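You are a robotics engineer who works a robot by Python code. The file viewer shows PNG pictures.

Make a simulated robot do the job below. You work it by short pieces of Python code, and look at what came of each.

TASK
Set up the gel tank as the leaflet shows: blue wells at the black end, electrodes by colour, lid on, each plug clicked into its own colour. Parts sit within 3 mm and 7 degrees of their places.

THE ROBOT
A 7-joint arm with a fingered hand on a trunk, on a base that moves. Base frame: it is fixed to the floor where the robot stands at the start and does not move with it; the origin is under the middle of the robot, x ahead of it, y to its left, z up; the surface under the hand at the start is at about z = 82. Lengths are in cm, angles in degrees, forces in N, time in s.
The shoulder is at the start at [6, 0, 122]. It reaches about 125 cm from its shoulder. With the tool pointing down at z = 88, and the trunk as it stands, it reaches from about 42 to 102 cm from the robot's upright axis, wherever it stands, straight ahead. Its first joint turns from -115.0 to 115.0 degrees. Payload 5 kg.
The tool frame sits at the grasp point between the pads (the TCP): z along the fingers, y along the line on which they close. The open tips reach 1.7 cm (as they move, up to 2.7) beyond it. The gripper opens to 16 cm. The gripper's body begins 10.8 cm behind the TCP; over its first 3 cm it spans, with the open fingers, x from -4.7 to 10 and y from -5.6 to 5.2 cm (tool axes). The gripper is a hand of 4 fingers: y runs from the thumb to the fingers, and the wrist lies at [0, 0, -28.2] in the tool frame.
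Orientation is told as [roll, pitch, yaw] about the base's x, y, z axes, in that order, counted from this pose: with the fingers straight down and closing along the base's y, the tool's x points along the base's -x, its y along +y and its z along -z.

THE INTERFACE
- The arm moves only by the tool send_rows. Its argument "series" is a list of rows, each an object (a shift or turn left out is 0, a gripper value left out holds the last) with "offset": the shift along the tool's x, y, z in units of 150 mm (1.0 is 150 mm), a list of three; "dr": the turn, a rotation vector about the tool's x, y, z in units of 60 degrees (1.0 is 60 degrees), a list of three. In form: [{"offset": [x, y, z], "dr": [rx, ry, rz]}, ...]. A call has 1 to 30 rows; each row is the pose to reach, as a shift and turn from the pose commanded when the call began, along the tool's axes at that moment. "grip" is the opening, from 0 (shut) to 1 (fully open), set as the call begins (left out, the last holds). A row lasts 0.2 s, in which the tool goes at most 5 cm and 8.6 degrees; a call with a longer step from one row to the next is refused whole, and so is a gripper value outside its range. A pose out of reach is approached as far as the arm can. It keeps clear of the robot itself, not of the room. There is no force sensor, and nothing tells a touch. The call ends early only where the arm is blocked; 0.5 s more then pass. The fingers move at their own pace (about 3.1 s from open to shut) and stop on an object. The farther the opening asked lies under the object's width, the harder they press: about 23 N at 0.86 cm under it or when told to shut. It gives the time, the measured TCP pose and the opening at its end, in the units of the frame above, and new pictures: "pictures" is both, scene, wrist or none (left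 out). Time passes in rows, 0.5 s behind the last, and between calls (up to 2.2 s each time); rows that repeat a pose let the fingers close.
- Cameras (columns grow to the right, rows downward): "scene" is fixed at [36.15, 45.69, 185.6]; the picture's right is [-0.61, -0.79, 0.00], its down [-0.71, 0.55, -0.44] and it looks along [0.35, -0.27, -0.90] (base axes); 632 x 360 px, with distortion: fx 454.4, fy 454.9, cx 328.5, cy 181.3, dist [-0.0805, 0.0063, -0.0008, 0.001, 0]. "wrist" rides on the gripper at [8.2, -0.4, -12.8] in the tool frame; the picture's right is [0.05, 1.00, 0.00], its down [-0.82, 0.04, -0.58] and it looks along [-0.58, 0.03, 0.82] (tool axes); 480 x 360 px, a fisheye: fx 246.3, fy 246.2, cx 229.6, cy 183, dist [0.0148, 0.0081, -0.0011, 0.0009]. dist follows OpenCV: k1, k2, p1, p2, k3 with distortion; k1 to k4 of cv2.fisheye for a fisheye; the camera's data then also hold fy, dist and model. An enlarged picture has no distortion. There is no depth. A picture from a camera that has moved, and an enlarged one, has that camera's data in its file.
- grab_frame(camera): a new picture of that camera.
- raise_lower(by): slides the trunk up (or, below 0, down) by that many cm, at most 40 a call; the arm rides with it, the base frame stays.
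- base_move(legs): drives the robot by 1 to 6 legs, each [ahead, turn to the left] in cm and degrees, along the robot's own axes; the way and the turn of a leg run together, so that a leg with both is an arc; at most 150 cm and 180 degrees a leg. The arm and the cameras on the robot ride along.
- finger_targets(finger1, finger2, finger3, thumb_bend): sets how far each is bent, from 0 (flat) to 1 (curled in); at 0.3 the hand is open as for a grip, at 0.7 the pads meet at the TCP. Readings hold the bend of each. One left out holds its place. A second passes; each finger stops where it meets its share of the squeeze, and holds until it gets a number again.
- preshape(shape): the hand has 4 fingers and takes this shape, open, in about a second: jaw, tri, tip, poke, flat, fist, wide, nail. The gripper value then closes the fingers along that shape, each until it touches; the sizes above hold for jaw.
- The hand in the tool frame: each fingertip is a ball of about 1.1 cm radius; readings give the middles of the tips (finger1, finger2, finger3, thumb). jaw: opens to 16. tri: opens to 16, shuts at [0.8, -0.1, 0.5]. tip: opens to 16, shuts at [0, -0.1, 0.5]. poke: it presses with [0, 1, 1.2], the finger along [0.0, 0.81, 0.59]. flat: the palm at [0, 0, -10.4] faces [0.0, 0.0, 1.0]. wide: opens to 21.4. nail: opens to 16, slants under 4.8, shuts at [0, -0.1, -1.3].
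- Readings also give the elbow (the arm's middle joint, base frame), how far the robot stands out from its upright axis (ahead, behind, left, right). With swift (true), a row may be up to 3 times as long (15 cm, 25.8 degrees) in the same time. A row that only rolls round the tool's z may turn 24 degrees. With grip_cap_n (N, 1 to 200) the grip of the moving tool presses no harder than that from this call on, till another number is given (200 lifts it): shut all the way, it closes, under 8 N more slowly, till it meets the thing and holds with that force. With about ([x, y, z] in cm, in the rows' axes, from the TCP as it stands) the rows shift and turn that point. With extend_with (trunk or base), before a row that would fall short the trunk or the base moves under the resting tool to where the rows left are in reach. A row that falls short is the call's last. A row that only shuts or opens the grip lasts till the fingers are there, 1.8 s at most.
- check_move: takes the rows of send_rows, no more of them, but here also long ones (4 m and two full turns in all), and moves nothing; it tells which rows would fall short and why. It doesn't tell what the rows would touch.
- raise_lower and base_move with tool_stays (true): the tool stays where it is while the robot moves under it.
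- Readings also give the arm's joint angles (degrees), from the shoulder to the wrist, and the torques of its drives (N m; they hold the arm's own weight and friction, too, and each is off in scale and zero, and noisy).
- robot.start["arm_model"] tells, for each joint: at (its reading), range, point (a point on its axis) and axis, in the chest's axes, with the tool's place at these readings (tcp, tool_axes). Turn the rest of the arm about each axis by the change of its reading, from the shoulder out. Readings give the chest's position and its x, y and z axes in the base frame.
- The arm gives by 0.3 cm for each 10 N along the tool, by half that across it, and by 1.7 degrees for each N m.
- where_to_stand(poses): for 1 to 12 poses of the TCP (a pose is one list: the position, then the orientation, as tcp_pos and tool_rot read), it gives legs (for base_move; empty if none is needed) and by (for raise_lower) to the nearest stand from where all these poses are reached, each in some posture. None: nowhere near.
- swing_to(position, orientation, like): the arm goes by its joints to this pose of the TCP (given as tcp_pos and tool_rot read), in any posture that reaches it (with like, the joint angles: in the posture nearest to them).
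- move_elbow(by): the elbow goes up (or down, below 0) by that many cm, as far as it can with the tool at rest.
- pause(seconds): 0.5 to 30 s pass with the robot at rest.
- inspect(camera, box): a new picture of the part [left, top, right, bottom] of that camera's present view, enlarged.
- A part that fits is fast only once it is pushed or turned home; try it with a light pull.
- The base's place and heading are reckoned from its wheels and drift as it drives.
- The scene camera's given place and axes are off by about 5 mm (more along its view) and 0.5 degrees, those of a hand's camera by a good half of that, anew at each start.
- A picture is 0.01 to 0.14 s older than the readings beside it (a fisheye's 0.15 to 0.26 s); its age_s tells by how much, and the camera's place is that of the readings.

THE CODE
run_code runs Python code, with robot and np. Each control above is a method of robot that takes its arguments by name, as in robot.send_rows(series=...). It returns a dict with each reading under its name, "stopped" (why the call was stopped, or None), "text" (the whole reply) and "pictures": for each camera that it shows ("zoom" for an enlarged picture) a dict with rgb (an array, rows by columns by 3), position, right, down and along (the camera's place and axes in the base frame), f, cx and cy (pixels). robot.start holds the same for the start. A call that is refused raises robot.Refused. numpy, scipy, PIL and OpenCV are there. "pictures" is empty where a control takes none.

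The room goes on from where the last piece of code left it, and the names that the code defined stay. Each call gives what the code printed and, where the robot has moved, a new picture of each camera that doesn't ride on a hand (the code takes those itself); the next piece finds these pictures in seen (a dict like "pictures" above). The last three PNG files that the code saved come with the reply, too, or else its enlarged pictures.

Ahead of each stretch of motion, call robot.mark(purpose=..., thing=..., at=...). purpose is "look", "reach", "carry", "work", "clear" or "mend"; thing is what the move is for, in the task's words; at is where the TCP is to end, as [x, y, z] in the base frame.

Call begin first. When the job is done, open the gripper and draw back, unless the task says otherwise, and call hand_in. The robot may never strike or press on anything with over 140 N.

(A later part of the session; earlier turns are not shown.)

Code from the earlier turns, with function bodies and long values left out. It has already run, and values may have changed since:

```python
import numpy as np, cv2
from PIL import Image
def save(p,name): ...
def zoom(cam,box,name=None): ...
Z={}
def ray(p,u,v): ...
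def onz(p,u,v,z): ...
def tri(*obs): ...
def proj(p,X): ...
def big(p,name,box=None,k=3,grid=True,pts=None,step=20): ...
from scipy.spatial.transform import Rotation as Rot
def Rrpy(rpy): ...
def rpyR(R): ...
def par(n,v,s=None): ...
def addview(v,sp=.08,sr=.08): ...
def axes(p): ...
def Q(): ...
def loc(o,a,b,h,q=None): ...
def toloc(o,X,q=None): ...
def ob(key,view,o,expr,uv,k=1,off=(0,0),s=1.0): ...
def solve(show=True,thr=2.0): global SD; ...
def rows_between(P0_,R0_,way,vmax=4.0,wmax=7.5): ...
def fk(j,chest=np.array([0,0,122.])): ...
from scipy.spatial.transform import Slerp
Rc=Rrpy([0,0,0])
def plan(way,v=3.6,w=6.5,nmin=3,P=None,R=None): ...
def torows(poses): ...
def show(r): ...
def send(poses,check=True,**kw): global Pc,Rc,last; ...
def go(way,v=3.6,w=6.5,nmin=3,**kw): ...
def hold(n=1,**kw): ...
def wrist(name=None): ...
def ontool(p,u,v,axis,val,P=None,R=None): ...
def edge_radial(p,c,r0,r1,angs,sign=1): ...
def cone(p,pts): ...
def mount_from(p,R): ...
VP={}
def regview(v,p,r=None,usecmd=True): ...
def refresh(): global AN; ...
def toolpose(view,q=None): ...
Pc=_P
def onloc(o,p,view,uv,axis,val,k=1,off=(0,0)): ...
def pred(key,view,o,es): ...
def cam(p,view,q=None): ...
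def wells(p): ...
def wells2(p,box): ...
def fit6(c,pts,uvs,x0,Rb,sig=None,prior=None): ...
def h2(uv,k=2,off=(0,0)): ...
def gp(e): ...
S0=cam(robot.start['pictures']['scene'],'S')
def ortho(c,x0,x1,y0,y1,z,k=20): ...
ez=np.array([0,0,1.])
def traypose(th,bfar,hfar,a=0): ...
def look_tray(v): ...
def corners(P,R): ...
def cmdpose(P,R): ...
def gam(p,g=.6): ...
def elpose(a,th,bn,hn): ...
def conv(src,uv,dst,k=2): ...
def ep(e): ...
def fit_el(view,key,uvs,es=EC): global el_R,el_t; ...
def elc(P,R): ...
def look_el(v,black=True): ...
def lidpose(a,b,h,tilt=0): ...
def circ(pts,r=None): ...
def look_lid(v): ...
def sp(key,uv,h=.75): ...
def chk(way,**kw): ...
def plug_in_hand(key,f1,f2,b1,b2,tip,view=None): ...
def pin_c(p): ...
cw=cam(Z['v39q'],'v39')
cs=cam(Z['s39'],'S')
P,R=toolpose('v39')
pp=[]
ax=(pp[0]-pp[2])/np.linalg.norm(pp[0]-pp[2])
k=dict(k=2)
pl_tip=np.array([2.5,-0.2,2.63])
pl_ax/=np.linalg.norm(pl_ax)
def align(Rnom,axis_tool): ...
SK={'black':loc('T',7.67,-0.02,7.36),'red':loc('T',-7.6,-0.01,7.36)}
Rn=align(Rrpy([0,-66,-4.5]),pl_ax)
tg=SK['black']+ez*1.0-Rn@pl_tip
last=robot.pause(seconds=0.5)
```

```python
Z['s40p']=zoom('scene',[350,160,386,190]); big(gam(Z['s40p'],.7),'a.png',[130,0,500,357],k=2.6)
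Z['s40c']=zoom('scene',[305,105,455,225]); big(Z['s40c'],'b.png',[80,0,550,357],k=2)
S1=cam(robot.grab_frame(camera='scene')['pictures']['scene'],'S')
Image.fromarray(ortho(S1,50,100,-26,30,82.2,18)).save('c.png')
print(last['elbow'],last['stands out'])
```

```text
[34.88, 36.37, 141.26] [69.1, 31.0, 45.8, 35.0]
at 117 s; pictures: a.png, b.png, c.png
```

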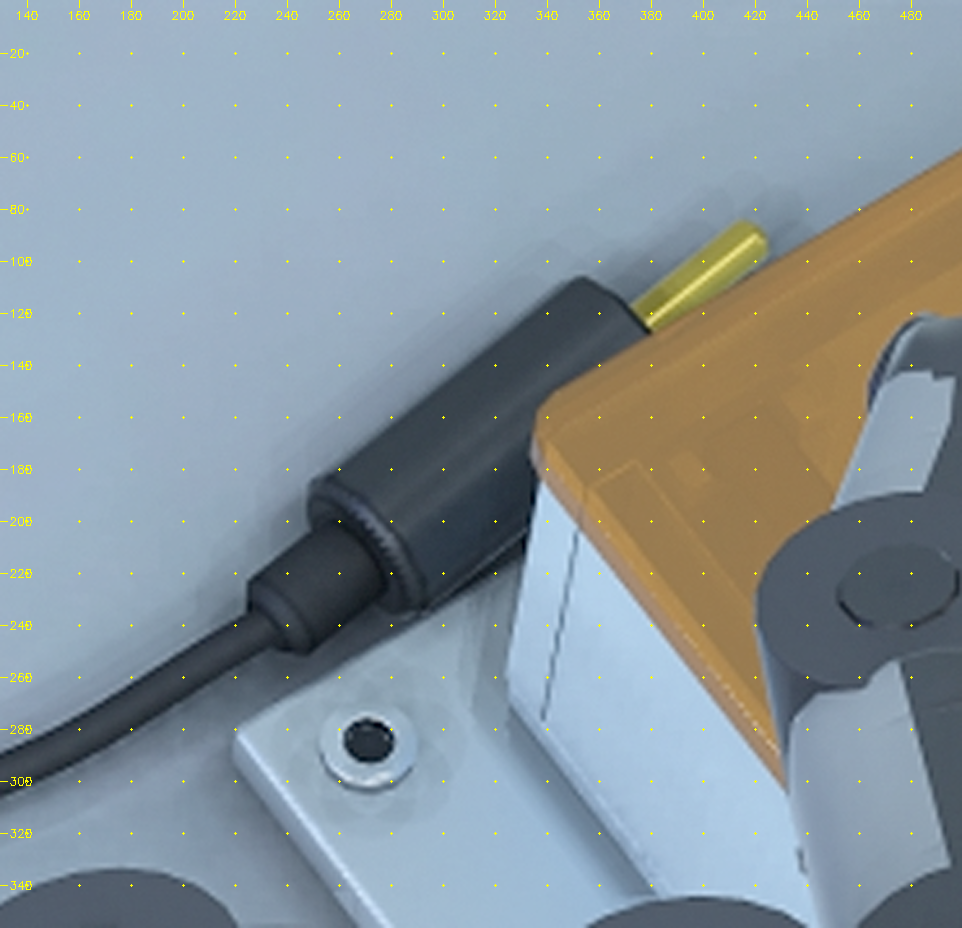

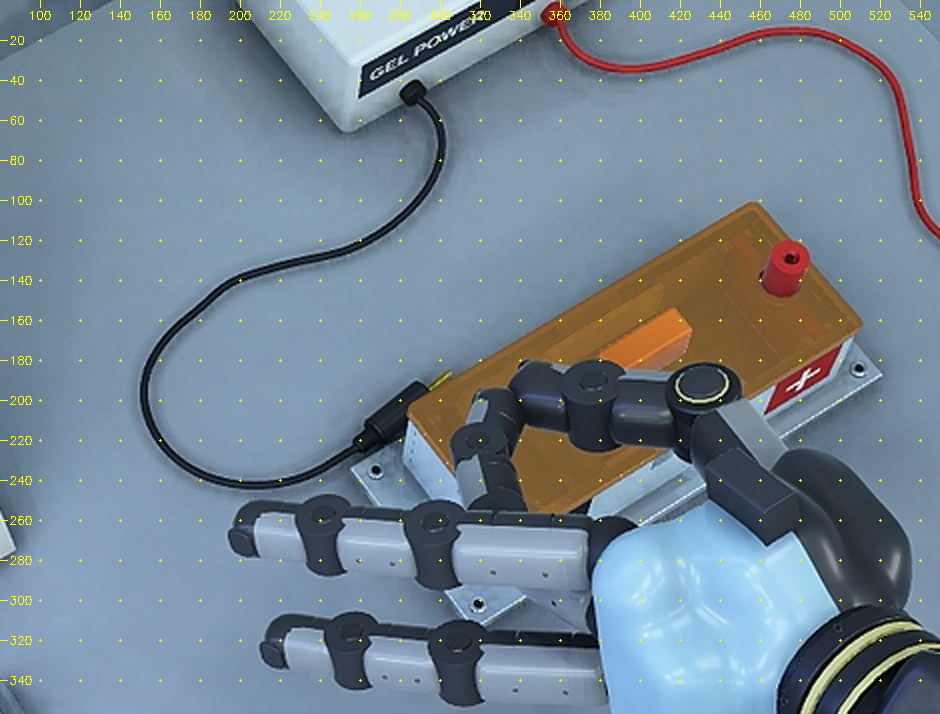

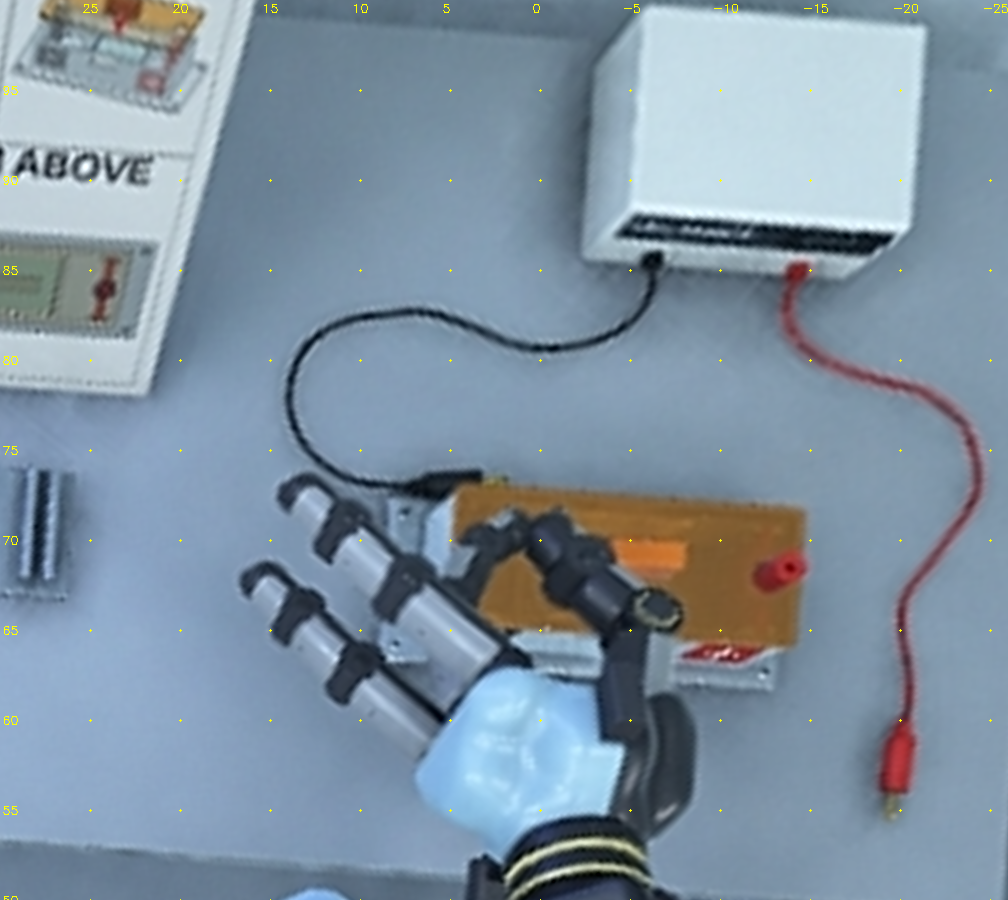

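```python
q=Q()
def spp(uv,h=.7): return onz(cam(Z['s40p'],'S'),*h2(uv,2.6,(130,0)),q['z0']+h)
tip=spp((757,232)); rel=spp((272,622)); back=(spp((312,484))+spp((418,611)))/2
print('tip',tip,toloc('T',tip),'back',back,toloc('T',back),'relief end',rel,toloc('T',rel))
cab=[onz(cam(Z['s40c'],'S'),*h2(uv,2,(80,0)),q['z0']+h) for uv,h in [((355,447),.6),((310,473),.3),((255,486),.2),((200,473),.2),((160,440),.2),((144,395),.2),((160,345),.2),((200,304),.2),((250,275),.2),((320,257),.2),((380,233),.2),((425,190),.4),((441,140),1.2),((420,98),2)]]
cab=np.array(cab); print(cab,np.linalg.norm(np.diff(cab,axis=0),axis=1).sum())
Fr=onz(S0,303,197,82); Fl=onz(S0,150,288,82); dd=(Fl-Fr)/np.linalg.norm(Fl-Fr); o,d=ray(S0,261,94); top=o+d*((Fr-o)@dd)/(d@dd); print('leaflet',Fr,Fl,top)
def Rax(x,z):
    x=np.array(x,float);x/=np.linalg.norm(x);z=np.array(z,float);z-=x*(z@x);z/=np.linalg.norm(z);return np.stack([x,np.cross(z,x),z],1)
Rh=Rrpy([0,0,-100]); az=np.radians(-47); Rins=Rax([0,0,1],[np.cos(az),np.sin(az),0])
Rmid=Rrpy([0,0,-170])
def chk(way):
    ps=[];P,R=Pc,Rc
    for p_,R_ in way:
        n=int(np.ceil(max(np.degrees(Rot.from_matrix(R.T@R_).magnitude())/45,1)))
        s=Slerp([0,1],Rot.from_matrix([R,R_]))
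        ps+=[(P+(np.array(p_)-P)*(i+1)/n,s((i+1)/n).as_matrix()) for i in range(n)]; P,R=np.array(p_),R_
    print(len(ps),robot.check_move(series=torows(ps))['text'])
chk([([70,9,96],Rrpy([0,-30,-45])),([77.5,10,88],Rh),([75,17,82.5],Rh),([73,11,82.5],Rrpy([0,0,-90])),([73,13,92],Rmid),(SK['black']+[0,0,4],Rins),(SK['black']+[0,0,1.5],Rins)])
```

```text
tip [73.    2.06 82.69] [4.78 5.79 0.7 ] back [72.72  6.51 82.69] [9.2  5.17 0.7 ] relief end [72.65  7.55 82.69] [10.23  5.02  0.7 ]
[[72.79  7.6  82.59]
 [73.1   9.8  82.29]
 [74.09 12.02 82.19]
 [76.   13.5  82.19]
 [78.3  13.9  82.19]
 [80.46 13.12 82.19]
 [82.   11.06 82.19]
 [82.57  8.4  82.19]
 [82.38  5.73 82.19]
 [81.21  2.69 82.19]
 [80.54 -0.23 82.19]
 [80.97 -3.19 82.39]
 [82.22 -5.09 83.19]
 [84.16 -5.39 83.99]] 33.469836552703846
leaflet [78.11 21.8  82.  ] [81.03 63.66 82.  ] [ 92.23  20.82 108.32]
12 every row is in reach
fingertips at the last pose, as now bent (base frame): [[57.9, -2.0, 93.9], [67.3, 4.5, 90.9], [58.0, -2.0, 87.9], [68.4, 5.8, 90.9]]
at 117 s; pictures: scene
```

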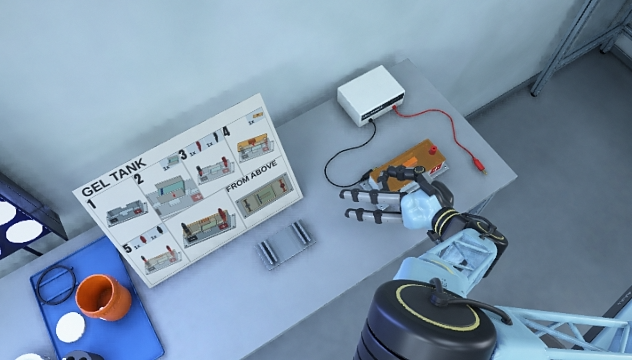

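```python
robot.mark(purpose='mend',thing='black plug',at=[77.7,9.6,85.5])
r=robot.preshape(shape='nail'); last=r; show(r)
r=go([(np.array([69,6.5,96]),Rrpy([0,-38,-25])),(np.array([75,9,93.5]),Rrpy([0,-5,-85])),(np.array([77.7,9.6,89]),Rh),(np.array([77.7,9.6,85.5]),Rh)],v=2.5,w=6.3,grip=2.4/16)
last=robot.pause(seconds=0.5); show(last)
Z['v41']=wrist('a.png'); regview('v41',Z['v41']); Z['v41f']=zoom('wrist',[150,120,310,280]); big(gam(Z['v41f'],.6),'b.png',k=2)
Z['s41']=zoom('scene',[310,125,380,195]); big(gam(Z['s41'],.7),'c.png',[130,0,500,357],k=2.6)
```

```text
t 118.4 stopped None tcp [66.1, 5.64, 93.75] rot [2.3, -65.8, -6.7] w 15.94
  cmd [66.06  5.64 93.7 ] [  2.53 -65.98  -6.81] tips [[2.94, 12.36, -1.38], [0.02, 8.49, 0.81], [-3.08, 12.38, -1.47], [-0.01, -8.36, 0.74]] bend [0.02, 0.32, 0.02, 0.31]
  j [-55.2, 64.0, -42.4, 142.7, 12.1, -67.2, -43.7] tq [0.31, -35.82, -8.17, 2.54, 1.82, -2.01, -0.05] chest [-0.03, -0.0, 122.01]
t 123.5 stopped None tcp [77.69, 9.67, 85.5] rot [-0.1, -0.1, -99.9] w 2.42
  cmd [77.7  9.6 85.5] [   0.    0. -100.] tips [[3.04, 12.28, -1.3], [0.03, 2.26, -1.2], [-3.08, 12.38, -1.47], [0.0, -2.51, -1.4]] bend [0.02, 0.7, 0.02, 0.54]
  j [-27.3, 56.8, -28.7, 92.3, 37.7, 41.0, -9.8] tq [1.09, -49.99, -5.4, -9.61, 0.16, -0.42, -0.2] chest [-0.03, -0.0, 121.96]
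t 124.0 stopped None tcp [77.68, 9.66, 85.5] rot [-0.1, -0.1, -99.9] w 2.42
  cmd [77.7  9.6 85.5] [   0.    0. -100.] tips [[3.04, 12.28, -1.3], [0.03, 2.26, -1.2], [-3.08, 12.38, -1.47], [0.0, -2.51, -1.4]] bend [0.02, 0.7, 0.02, 0.54]
  j [-27.3, 56.7, -28.7, 92.3, 37.7, 41.0, -9.8] tq [0.2, -50.01, -5.95, -9.58, -0.03, -0.2, -0.15] chest [-0.02, -0.01, 121.96]
at 124 s; pictures: scene, a.png, b.png, c.png
```

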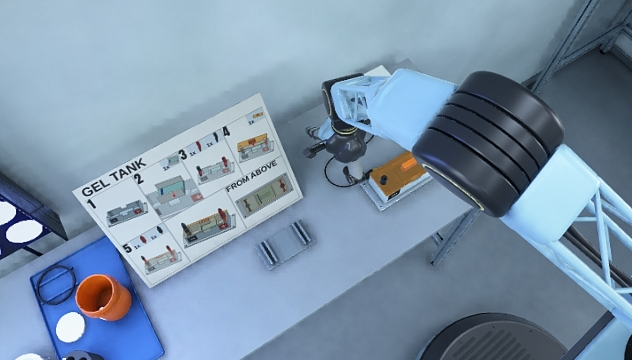

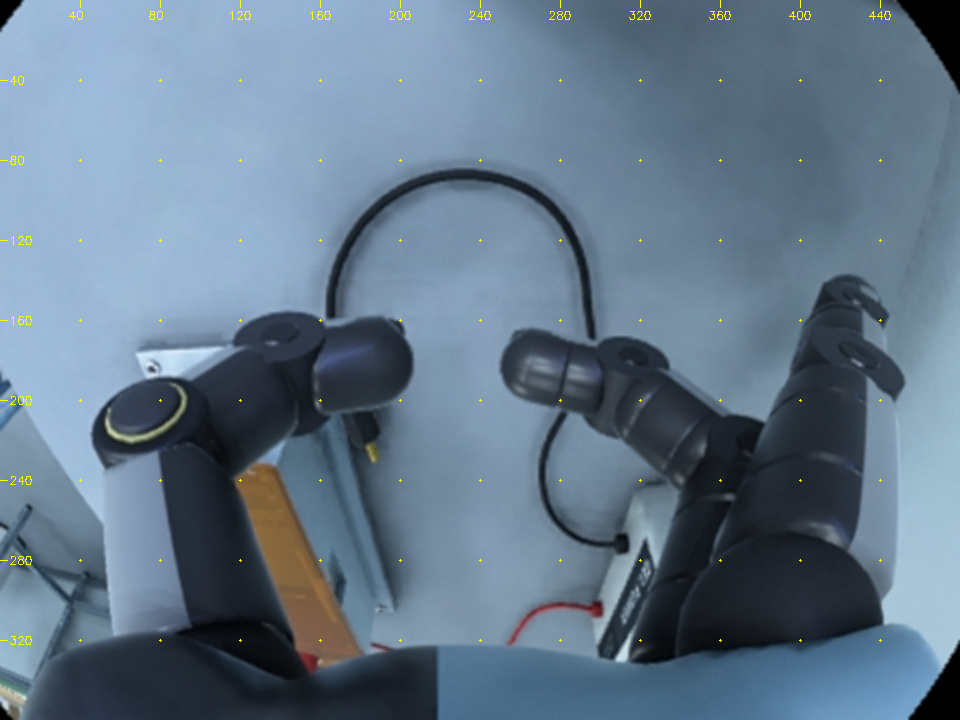

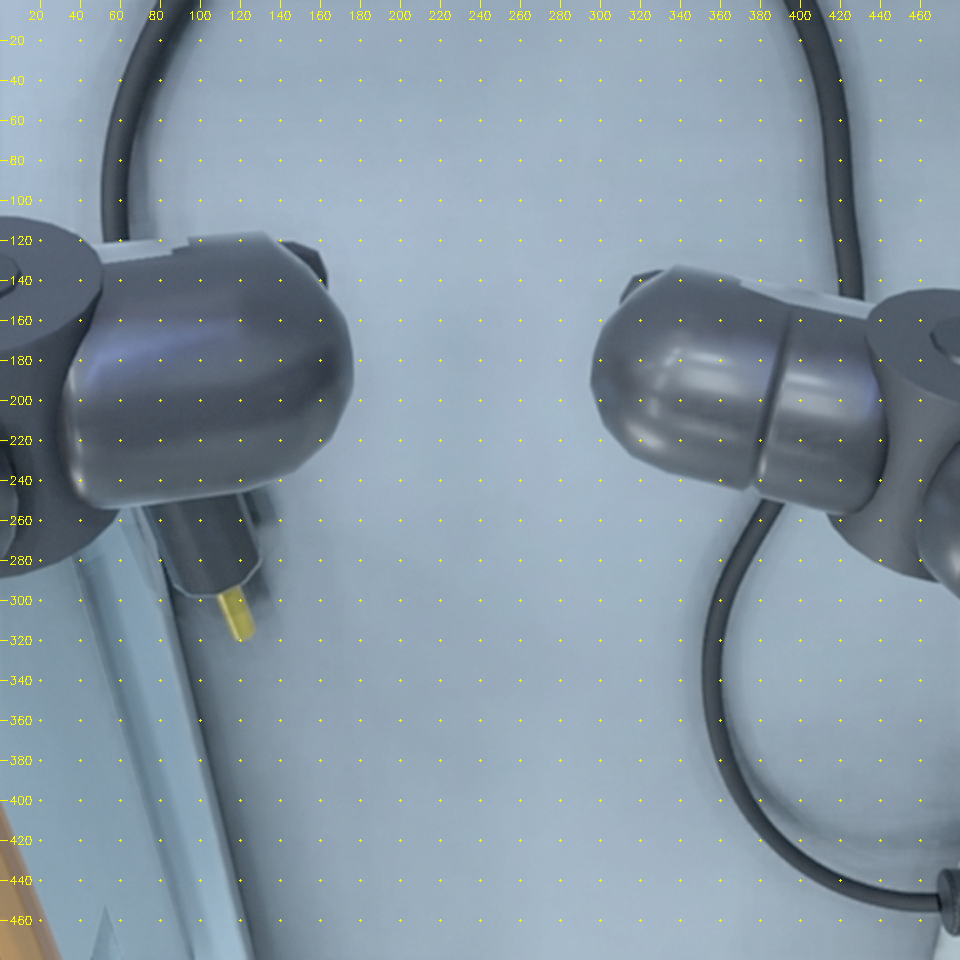

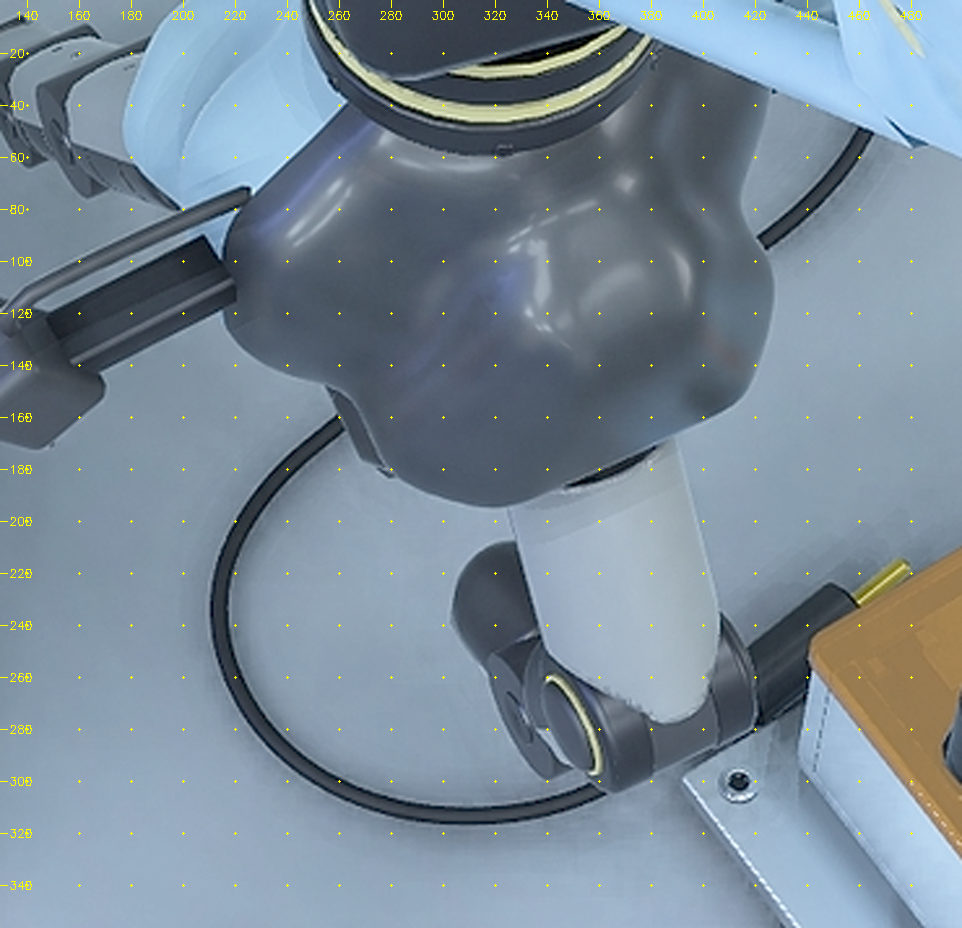

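```python
r=go([(np.array([77.8,10.3,83.2]),Rh),(np.array([77.8,10.5,82.15]),Rh)],v=.9)
Z['v42']=wrist('a.png')
```

```text
t 125.3 stopped None tcp [77.71, 10.49, 82.08] rot [-0.1, -0.1, -99.9] w 2.42
  cmd [77.8  10.5  82.15] [   0.    0. -100.] tips [[3.04, 12.28, -1.3], [0.03, 2.26, -1.2], [-3.08, 12.38, -1.47], [0.0, -2.51, -1.4]] bend [0.02, 0.7, 0.02, 0.54]
  j [-27.3, 59.8, -27.8, 91.0, 39.4, 39.4, -10.1] tq [0.91, -51.7, -5.4, -9.31, 0.12, -0.34, -0.19] chest [-0.02, -0.01, 122.04]
at 125 s; pictures: scene, a.png
```

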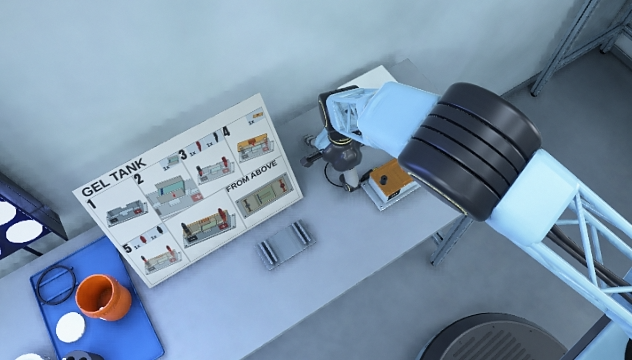

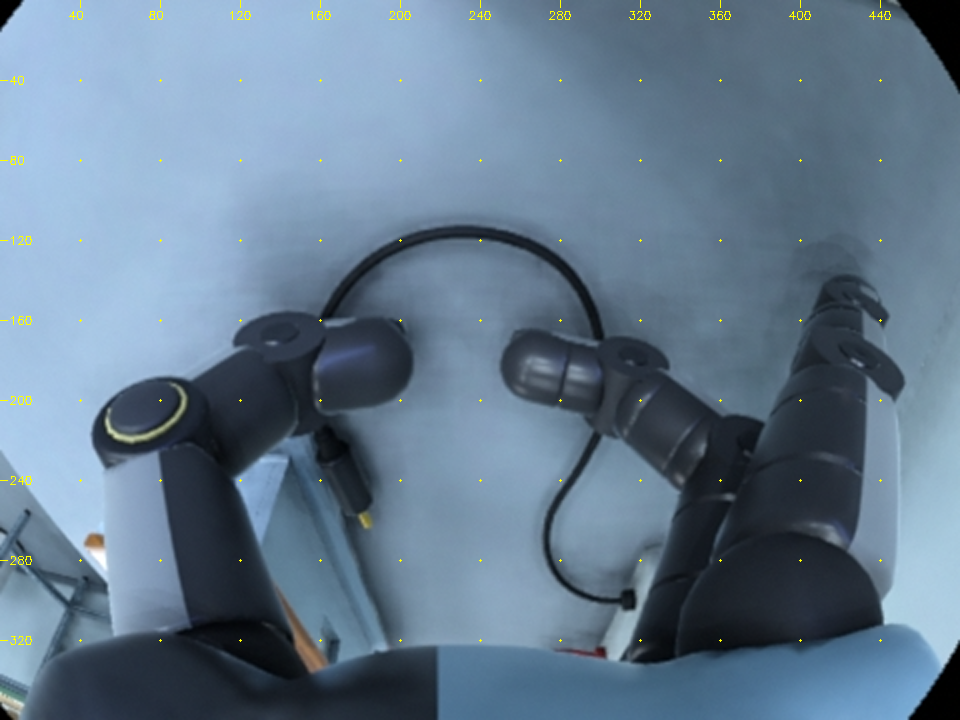

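```python
r=send([(Pc+np.array([0,.3*i,-.075*i]),Rc) for i in (1,2,3)])
```

```text
t 126.2 stopped None tcp [77.72, 11.39, 82.08] rot [-0.1, -0.1, -99.9] w 2.42
  cmd [77.8  11.4  81.92] [   0.    0. -100.] tips [[3.04, 12.28, -1.3], [0.03, 2.26, -1.2], [-3.08, 12.38, -1.47], [0.0, -2.51, -1.4]] bend [0.02, 0.7, 0.02, 0.54]
  j [-27.9, 60.0, -27.7, 90.8, 39.4, 39.3, -9.3] tq [1.4, -50.1, -5.65, -9.52, -0.04, -0.15, -0.11] chest [-0.04, -0.0, 122.03]
at 126 s; pictures: scene
```

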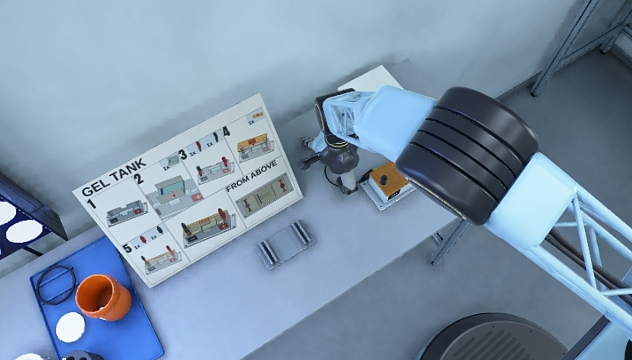

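```python
robot.mark(purpose='mend',thing='black plug',at=[75.6,17.0,81.9])
r=go([(np.array([77.5,13.8,81.9]),Rh),(np.array([75.6,17.0,81.9]),Rh)],v=.9)
Z['v43']=wrist('a.png'); Z['s43']=zoom('scene',[305,125,405,215]); big(gam(Z['s43'],.8),'c.png',[100,0,530,357],k=2.3)
```

```text
t 128.5 stopped None tcp [75.83, 16.77, 82.03] rot [0.2, 0.0, -100.3] w 2.51
  cmd [75.6 17.  81.9] [   0.    0. -100.] tips [[3.04, 12.28, -1.3], [0.01, 2.38, -1.13], [-3.08, 12.38, -1.47], [0.01, -2.39, -1.42]] bend [0.02, 0.69, 0.02, 0.55]
  j [-32.8, 59.2, -27.9, 92.8, 40.1, 38.3, -5.5] tq [-6.23, -47.03, 0.04, -8.28, 0.97, 1.72, -0.33] chest [-0.06, 0.05, 121.92]
at 128 s; pictures: scene, a.png, c.png
```

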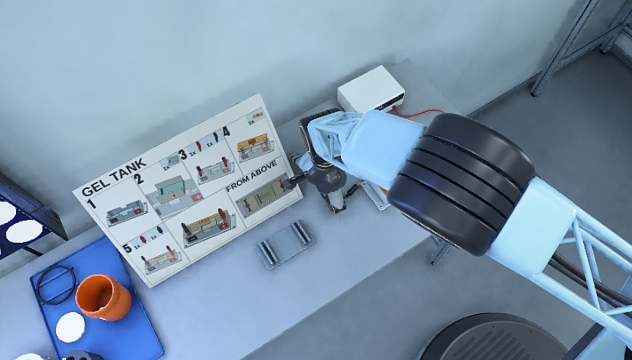

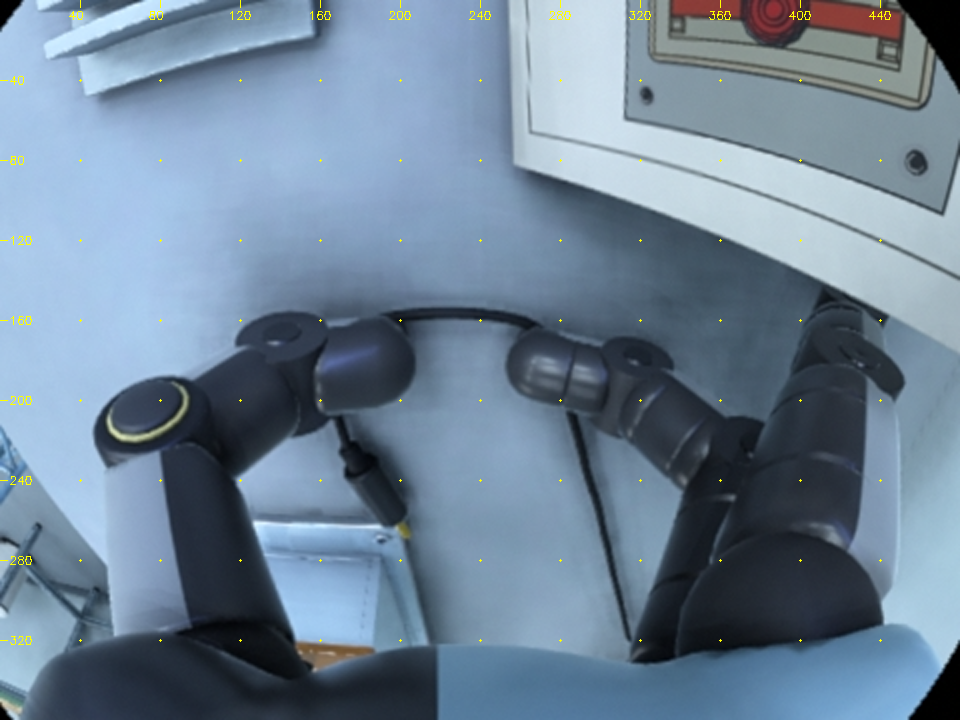

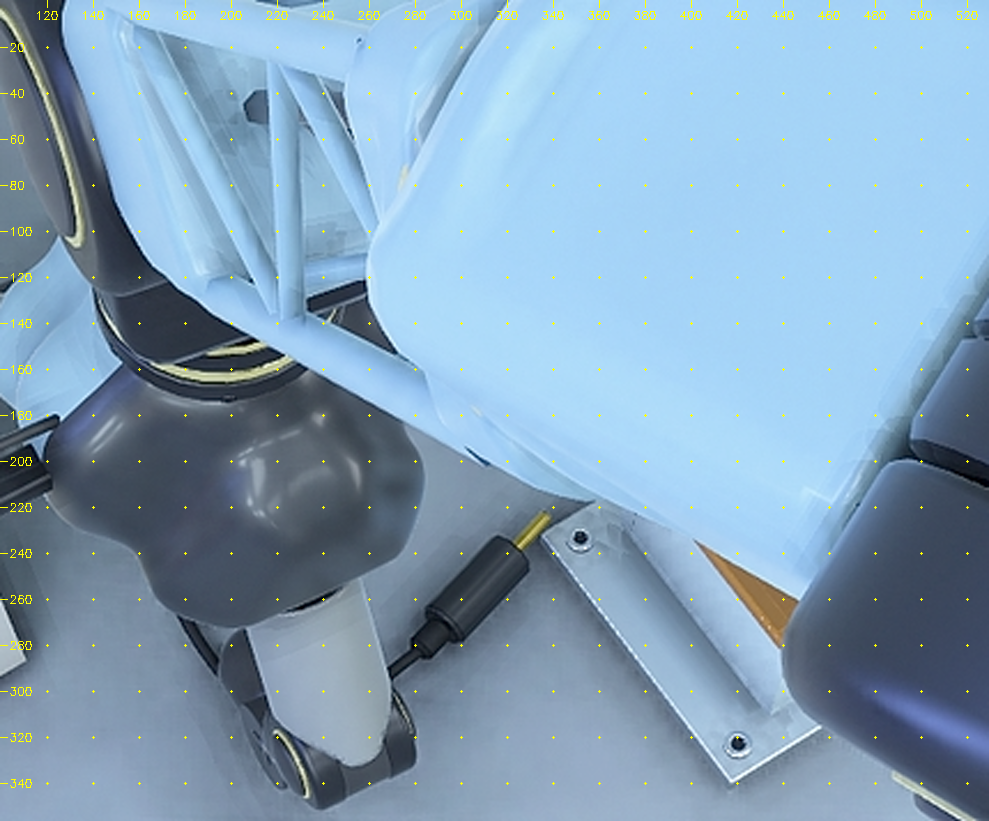

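```python
Z['s43p']=zoom('scene',[330,178,366,208]); big(gam(Z['s43p'],.7),'a.png',[130,0,500,357],k=2.6)
def sp2(key,uv,k,off,h=.7): return onz(cam(Z[key],'S'),*h2(uv,k,off),q['z0']+h)
for n,uv in [('tip',(547,515)),('front',(513,548)),('back',(444,624)),('relief',(420,650))]:
    X=sp2('s43',uv,2.3,(100,0)); print(n,X,toloc('T',X))
```

```text
tip [72.47  7.9  82.69] [10.56  4.81  0.7 ]
front [72.25  9.29 82.69] [11.93  4.48  0.7 ]
back [71.6  12.25 82.69] [14.83  3.61  0.7 ]
relief [71.39 13.26 82.69] [15.82  3.32  0.7 ]
at 128 s; pictures: a.png
```

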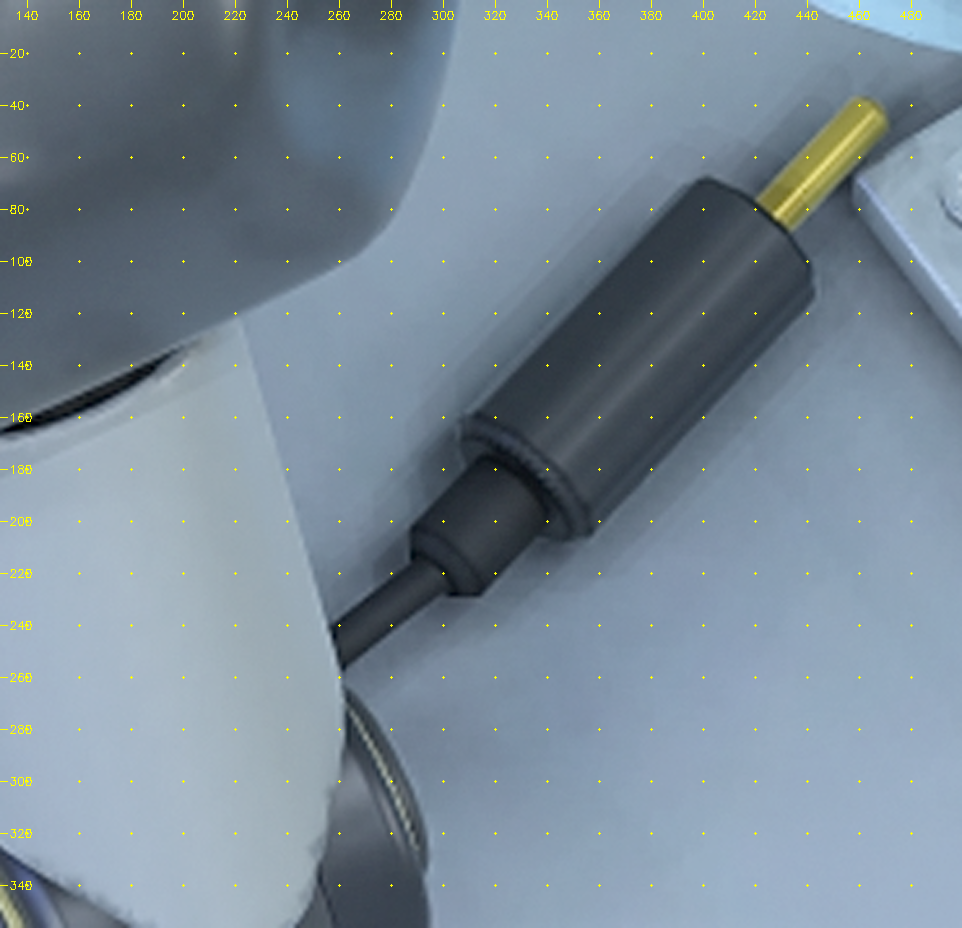

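```python
P_=Pc.copy()
r=send([(P_+d,Rc) for d in np.array([[-.05,.25,.03],[-.1,.5,.05],[-.12,.62,.06],[-.12,.62,.06],[0,.1,.2],[0,-.5,.6],[-.2,-1,1.5]])])
Rk=Rrpy([0,0,-80]); hov=np.array([71.85,11.75,84.6])
robot.mark(purpose='reach',thing='black plug',at=[71.85,11.75,81.95])
r=go([(np.array([74,14,85.0]),Rrpy([0,0,-91])),(hov,Rk)],v=1.5,w=4)
last=robot.pause(seconds=0.5)
Z['v44']=wrist('a.png'); regview('v44',Z['v44']); Z['v44p']=zoom('wrist',[175,100,285,210]); big(gam(Z['v44p'],.7),'b.png',k=2)
```

```text
t 130.4 stopped None tcp [75.43, 15.98, 83.47] rot [0.0, 0.0, -99.9] w 2.43
  cmd [75.4 16.  83.4] [   0.    0. -100.] tips [[3.04, 12.28, -1.3], [0.07, 2.3, -1.14], [-3.08, 12.38, -1.47], [0.03, -2.56, -1.34]] bend [0.02, 0.69, 0.02, 0.55]
  j [-32.5, 57.6, -28.0, 93.9, 39.3, 38.7, -6.1] tq [-0.58, -49.3, -5.8, -9.55, -0.11, -0.11, -0.12] chest [-0.02, 0.09, 121.92]
t 132.6 stopped None tcp [71.78, 11.69, 84.58] rot [0.0, 0.1, -79.7] w 2.42
  cmd [71.85 11.75 84.6 ] [  0.   0. -80.] tips [[3.04, 12.28, -1.3], [0.07, 2.3, -1.14], [-3.08, 12.38, -1.47], [0.03, -2.56, -1.34]] bend [0.02, 0.69, 0.02, 0.55]
  j [-27.3, 52.3, -23.1, 101.6, 34.6, 33.4, -27.6] tq [0.08, -46.85, -3.85, -9.45, -0.1, -0.14, -0.15] chest [-0.03, 0.09, 121.97]
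at 133 s; pictures: scene, a.png, b.png
```

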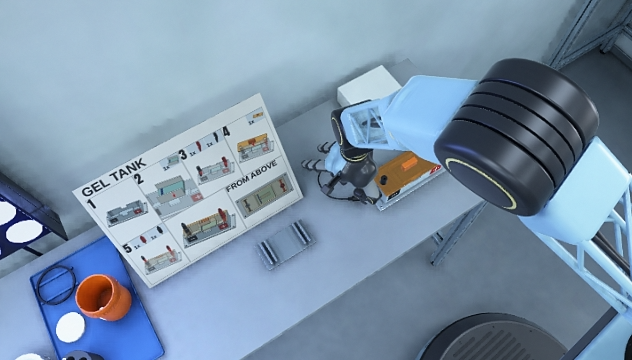

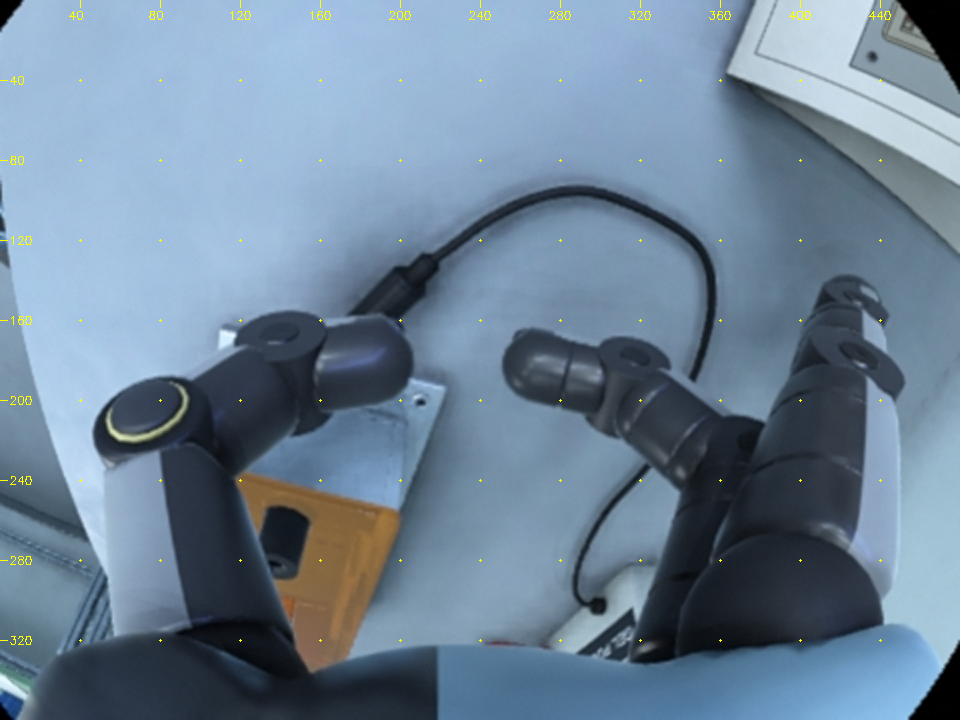

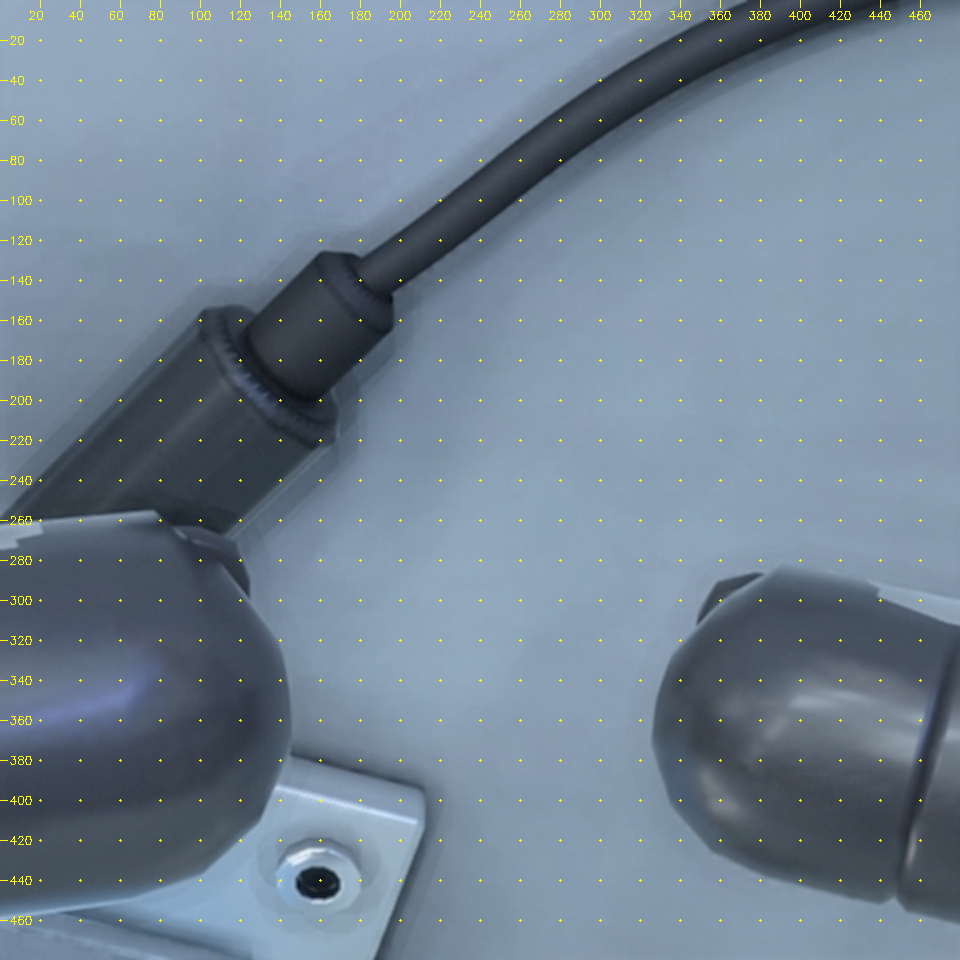

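```python
c=cam(Z['v44p'],'v44'); f=lambda uv: onz(c,*h2(uv),q['z0']+.7)
B=(f((201,316))+f((334,441)))/2; d1=f((201,316))-f((0,514)); d2=f((334,441))-f((228,540)); d=(d1/np.linalg.norm(d1)+d2/np.linalg.norm(d2)); d/=np.linalg.norm(d)
print('back',B,'dir',d,np.degrees(np.arctan2(d[1],d[0])),'relief',f((358,291)),'screw check',onloc('T',Z['v44p'],'v44',(318,884),2,q['hs'],2))
M=B-d*1.4; print('mid',M,toloc('T',M),'tip',toloc('T',B-d*4.4))
Z['s44p']=zoom('scene',[335,178,385,218]); big(gam(Z['s44p'],.7),'a.png',[130,0,500,357],k=2.6)
```

```text
back [70.01 12.47 82.69] dir [0.53 0.85 0.  ] 58.01122808225791 relief [70.54 13.35 82.69] screw check [10.19  3.7   0.74]
mid [69.27 11.28 82.69] [13.69  1.36  0.7 ] tip [11.03 -0.03  0.7 ]
at 133 s; pictures: a.png
```

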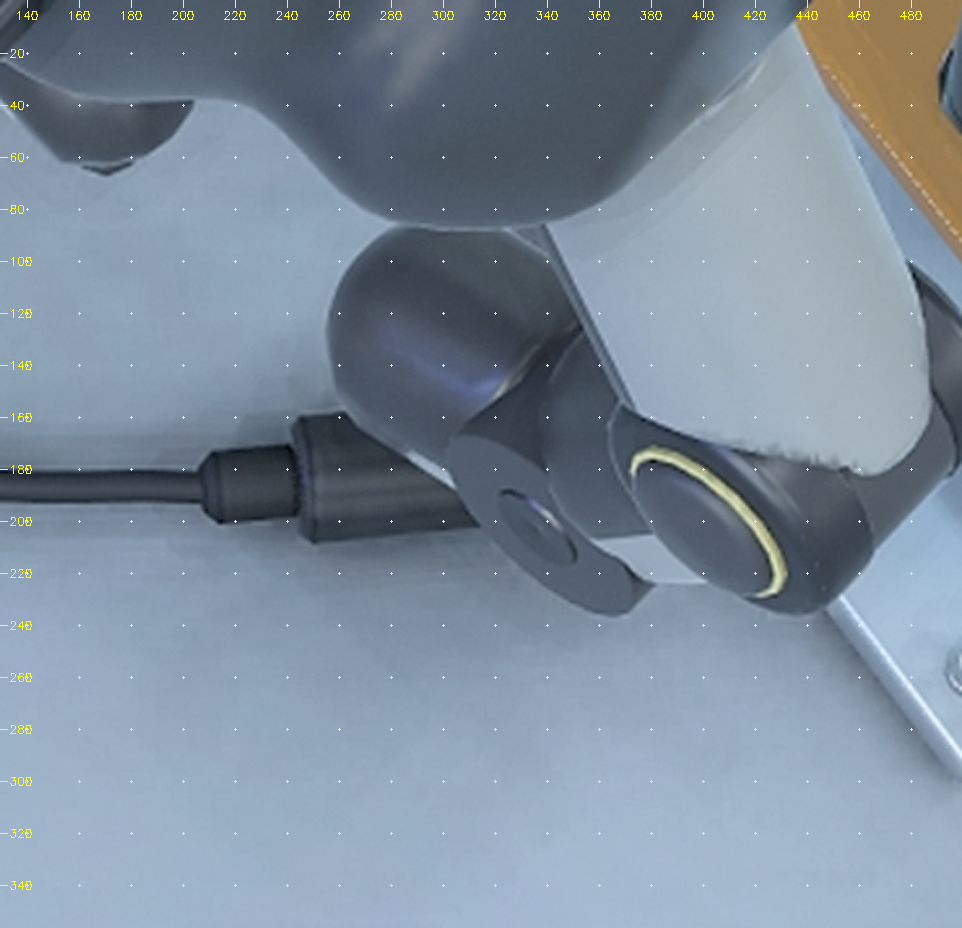

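```python
print('scene check',sp2('s44p',(308,479),2.6,(130,0)))
G=B-d*1.25; Rk=Rax([d[0],d[1],0],[0,0,-1]); print(rpyR(Rk))
tg=np.array([G[0],G[1],83.7])+Rk@np.array([0,.07,0])
robot.mark(purpose='reach',thing='black plug',at=[tg[0],tg[1],81.95])
r=go([(tg+[.3,0,.6],Rrpy([0,0,-112])),(tg,Rk)],v=1.0,w=7)
last=robot.pause(seconds=0.5)
Z['v45']=wrist('a.png'); regview('v45',Z['v45']); Z['v45p']=zoom('wrist',[175,115,285,225]); big(gam(Z['v45p'],.7),'b.png',k=2)
```

```text
scene check [69.98 12.52 82.69]
[   0.      0.   -121.99]
t 135.0 stopped None tcp [69.26, 11.24, 83.6] rot [-0.1, 0.1, -122.2] w 2.42
  cmd [69.41 11.37 83.7 ] [   0.      0.   -121.99] tips [[3.04, 12.28, -1.3], [0.07, 2.3, -1.14], [-3.08, 12.38, -1.47], [0.03, -2.56, -1.34]] bend [0.02, 0.69, 0.02, 0.55]
  j [-33.4, 54.0, -30.8, 105.5, 47.8, 34.2, 4.0] tq [0.26, -45.74, -5.31, -7.2, -0.09, -0.36, -0.18] chest [-0.05, 0.07, 121.93]
at 136 s; pictures: scene, a.png, b.png
```

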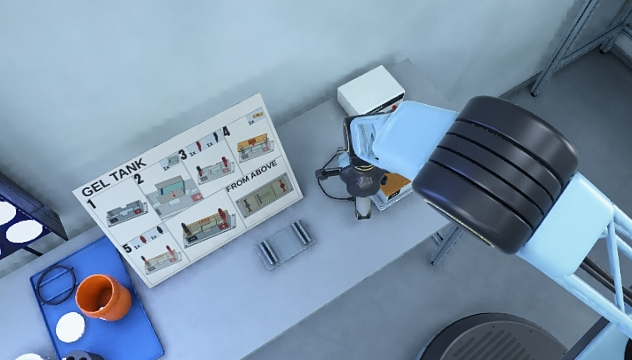

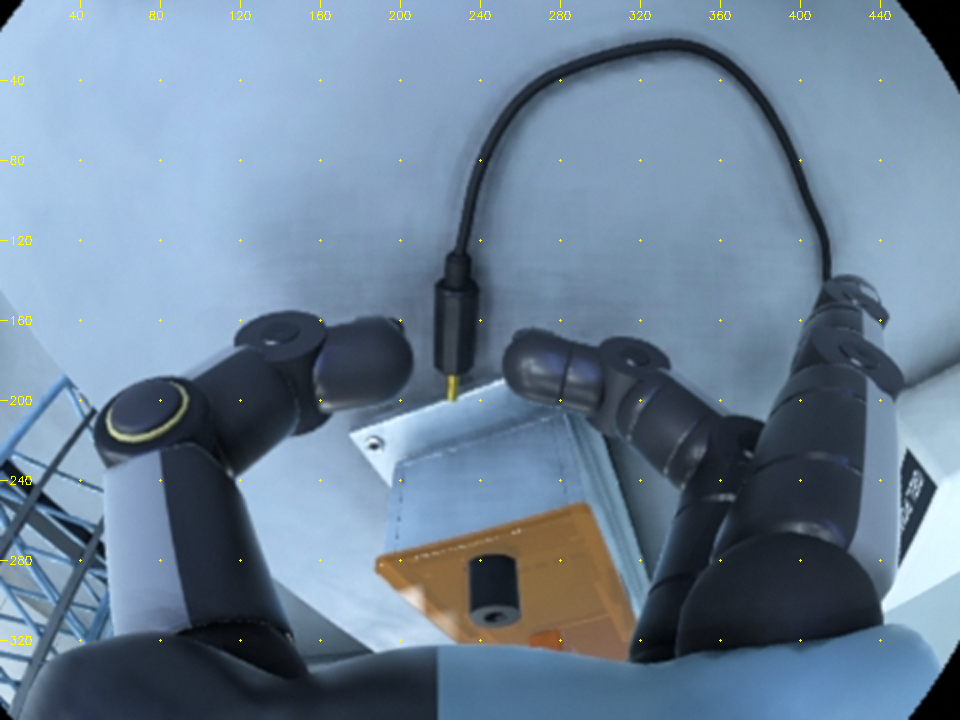

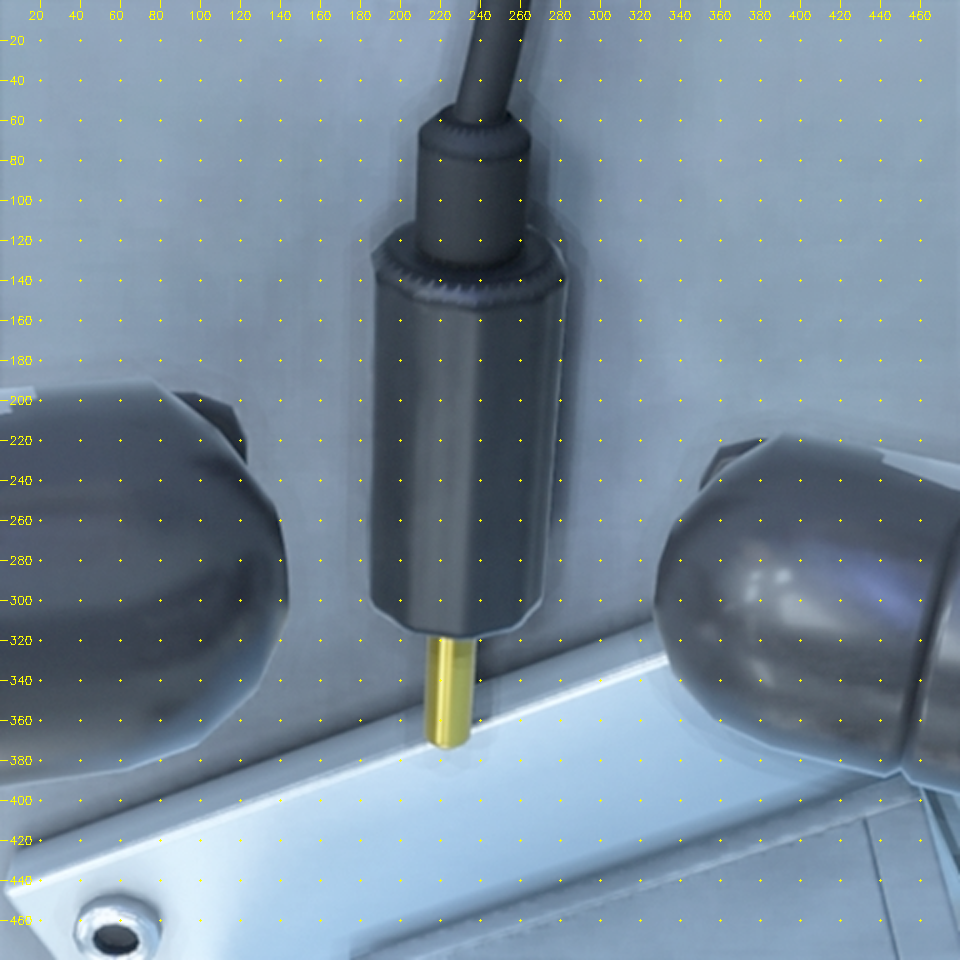

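```python
c=cam(Z['v45p'],'v45'); f=lambda uv: onz(c,*h2(uv),q['z0']+.7); P,R=toolpose('v45')
B=(f((371,258))+f((568,268)))/2; F=(f((371,598))+f((543,604)))/2; T=f((447,742))
print([R.T@(X-P) for X in (B,F,T)],np.linalg.norm(B-F),np.linalg.norm(F-T),P-Pc)
c=cam(Z['v45'],'v45'); print('lead in tool',[R.T@(onz(c,*h2(uv),q['z0']+.2)-P) for uv in [(785,130),(815,205),(827,265)]])
```

```text
[array([ 1.39, -0.09,  0.98]), array([-1.59, -0.04,  0.97]), array([-3.05, -0.05,  0.96])] 2.9823529672555495 1.458681412869763 [-0.06 -0.05 -0.04]
lead in tool [array([7.65, 9.75, 1.52]), array([ 5.47, 11.81,  1.51]), array([ 3.4 , 13.33,  1.5 ])]
at 136 s; pictures: none, as the robot has not moved
```

```python
tg=Pc+Rc@np.array([.08,0,0]); tg[2]=81.9
r=go([(tg,Rc)],v=.7)
r=hold(1,grip=0,grip_cap_n=5)
Z['v46p']=zoom('wrist',[175,125,285,235]); big(gam(Z['v46p'],.7),'b.png',k=2)
```

```text
t 136.8 stopped None tcp [69.41, 11.43, 81.81] rot [0.0, 0.3, -122.0] w 2.42
  cmd [69.45 11.44 81.9 ] [   0.      0.   -121.99] tips [[3.04, 12.28, -1.3], [0.07, 2.3, -1.14], [-3.08, 12.38, -1.47], [0.03, -2.56, -1.34]] bend [0.02, 0.69, 0.02, 0.55]
  j [-32.6, 55.5, -29.5, 104.8, 48.5, 33.1, 3.4] tq [1.03, -46.05, -5.62, -6.61, 0.15, -0.36, -0.23] chest [-0.05, 0.09, 121.93]
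t 138.3 stopped None tcp [69.47, 11.32, 82.02] rot [0.4, 0.3, -122.0] w 0.87
  cmd [69.45 11.44 81.9 ] [   0.      0.   -121.99] tips [[2.98, 11.6, -0.88], [0.03, 1.39, -1.16], [-3.02, 11.57, -0.81], [-0.02, -1.74, -1.38]] bend [0.09, 0.73, 0.1, 0.58]
  j [-32.7, 55.3, -29.6, 105.0, 48.5, 32.6, 3.4] tq [-1.33, -43.89, -3.83, -5.69, 0.16, 1.03, -0.16] chest [-0.06, 0.08, 121.94]
at 138 s; pictures: scene, b.png
```

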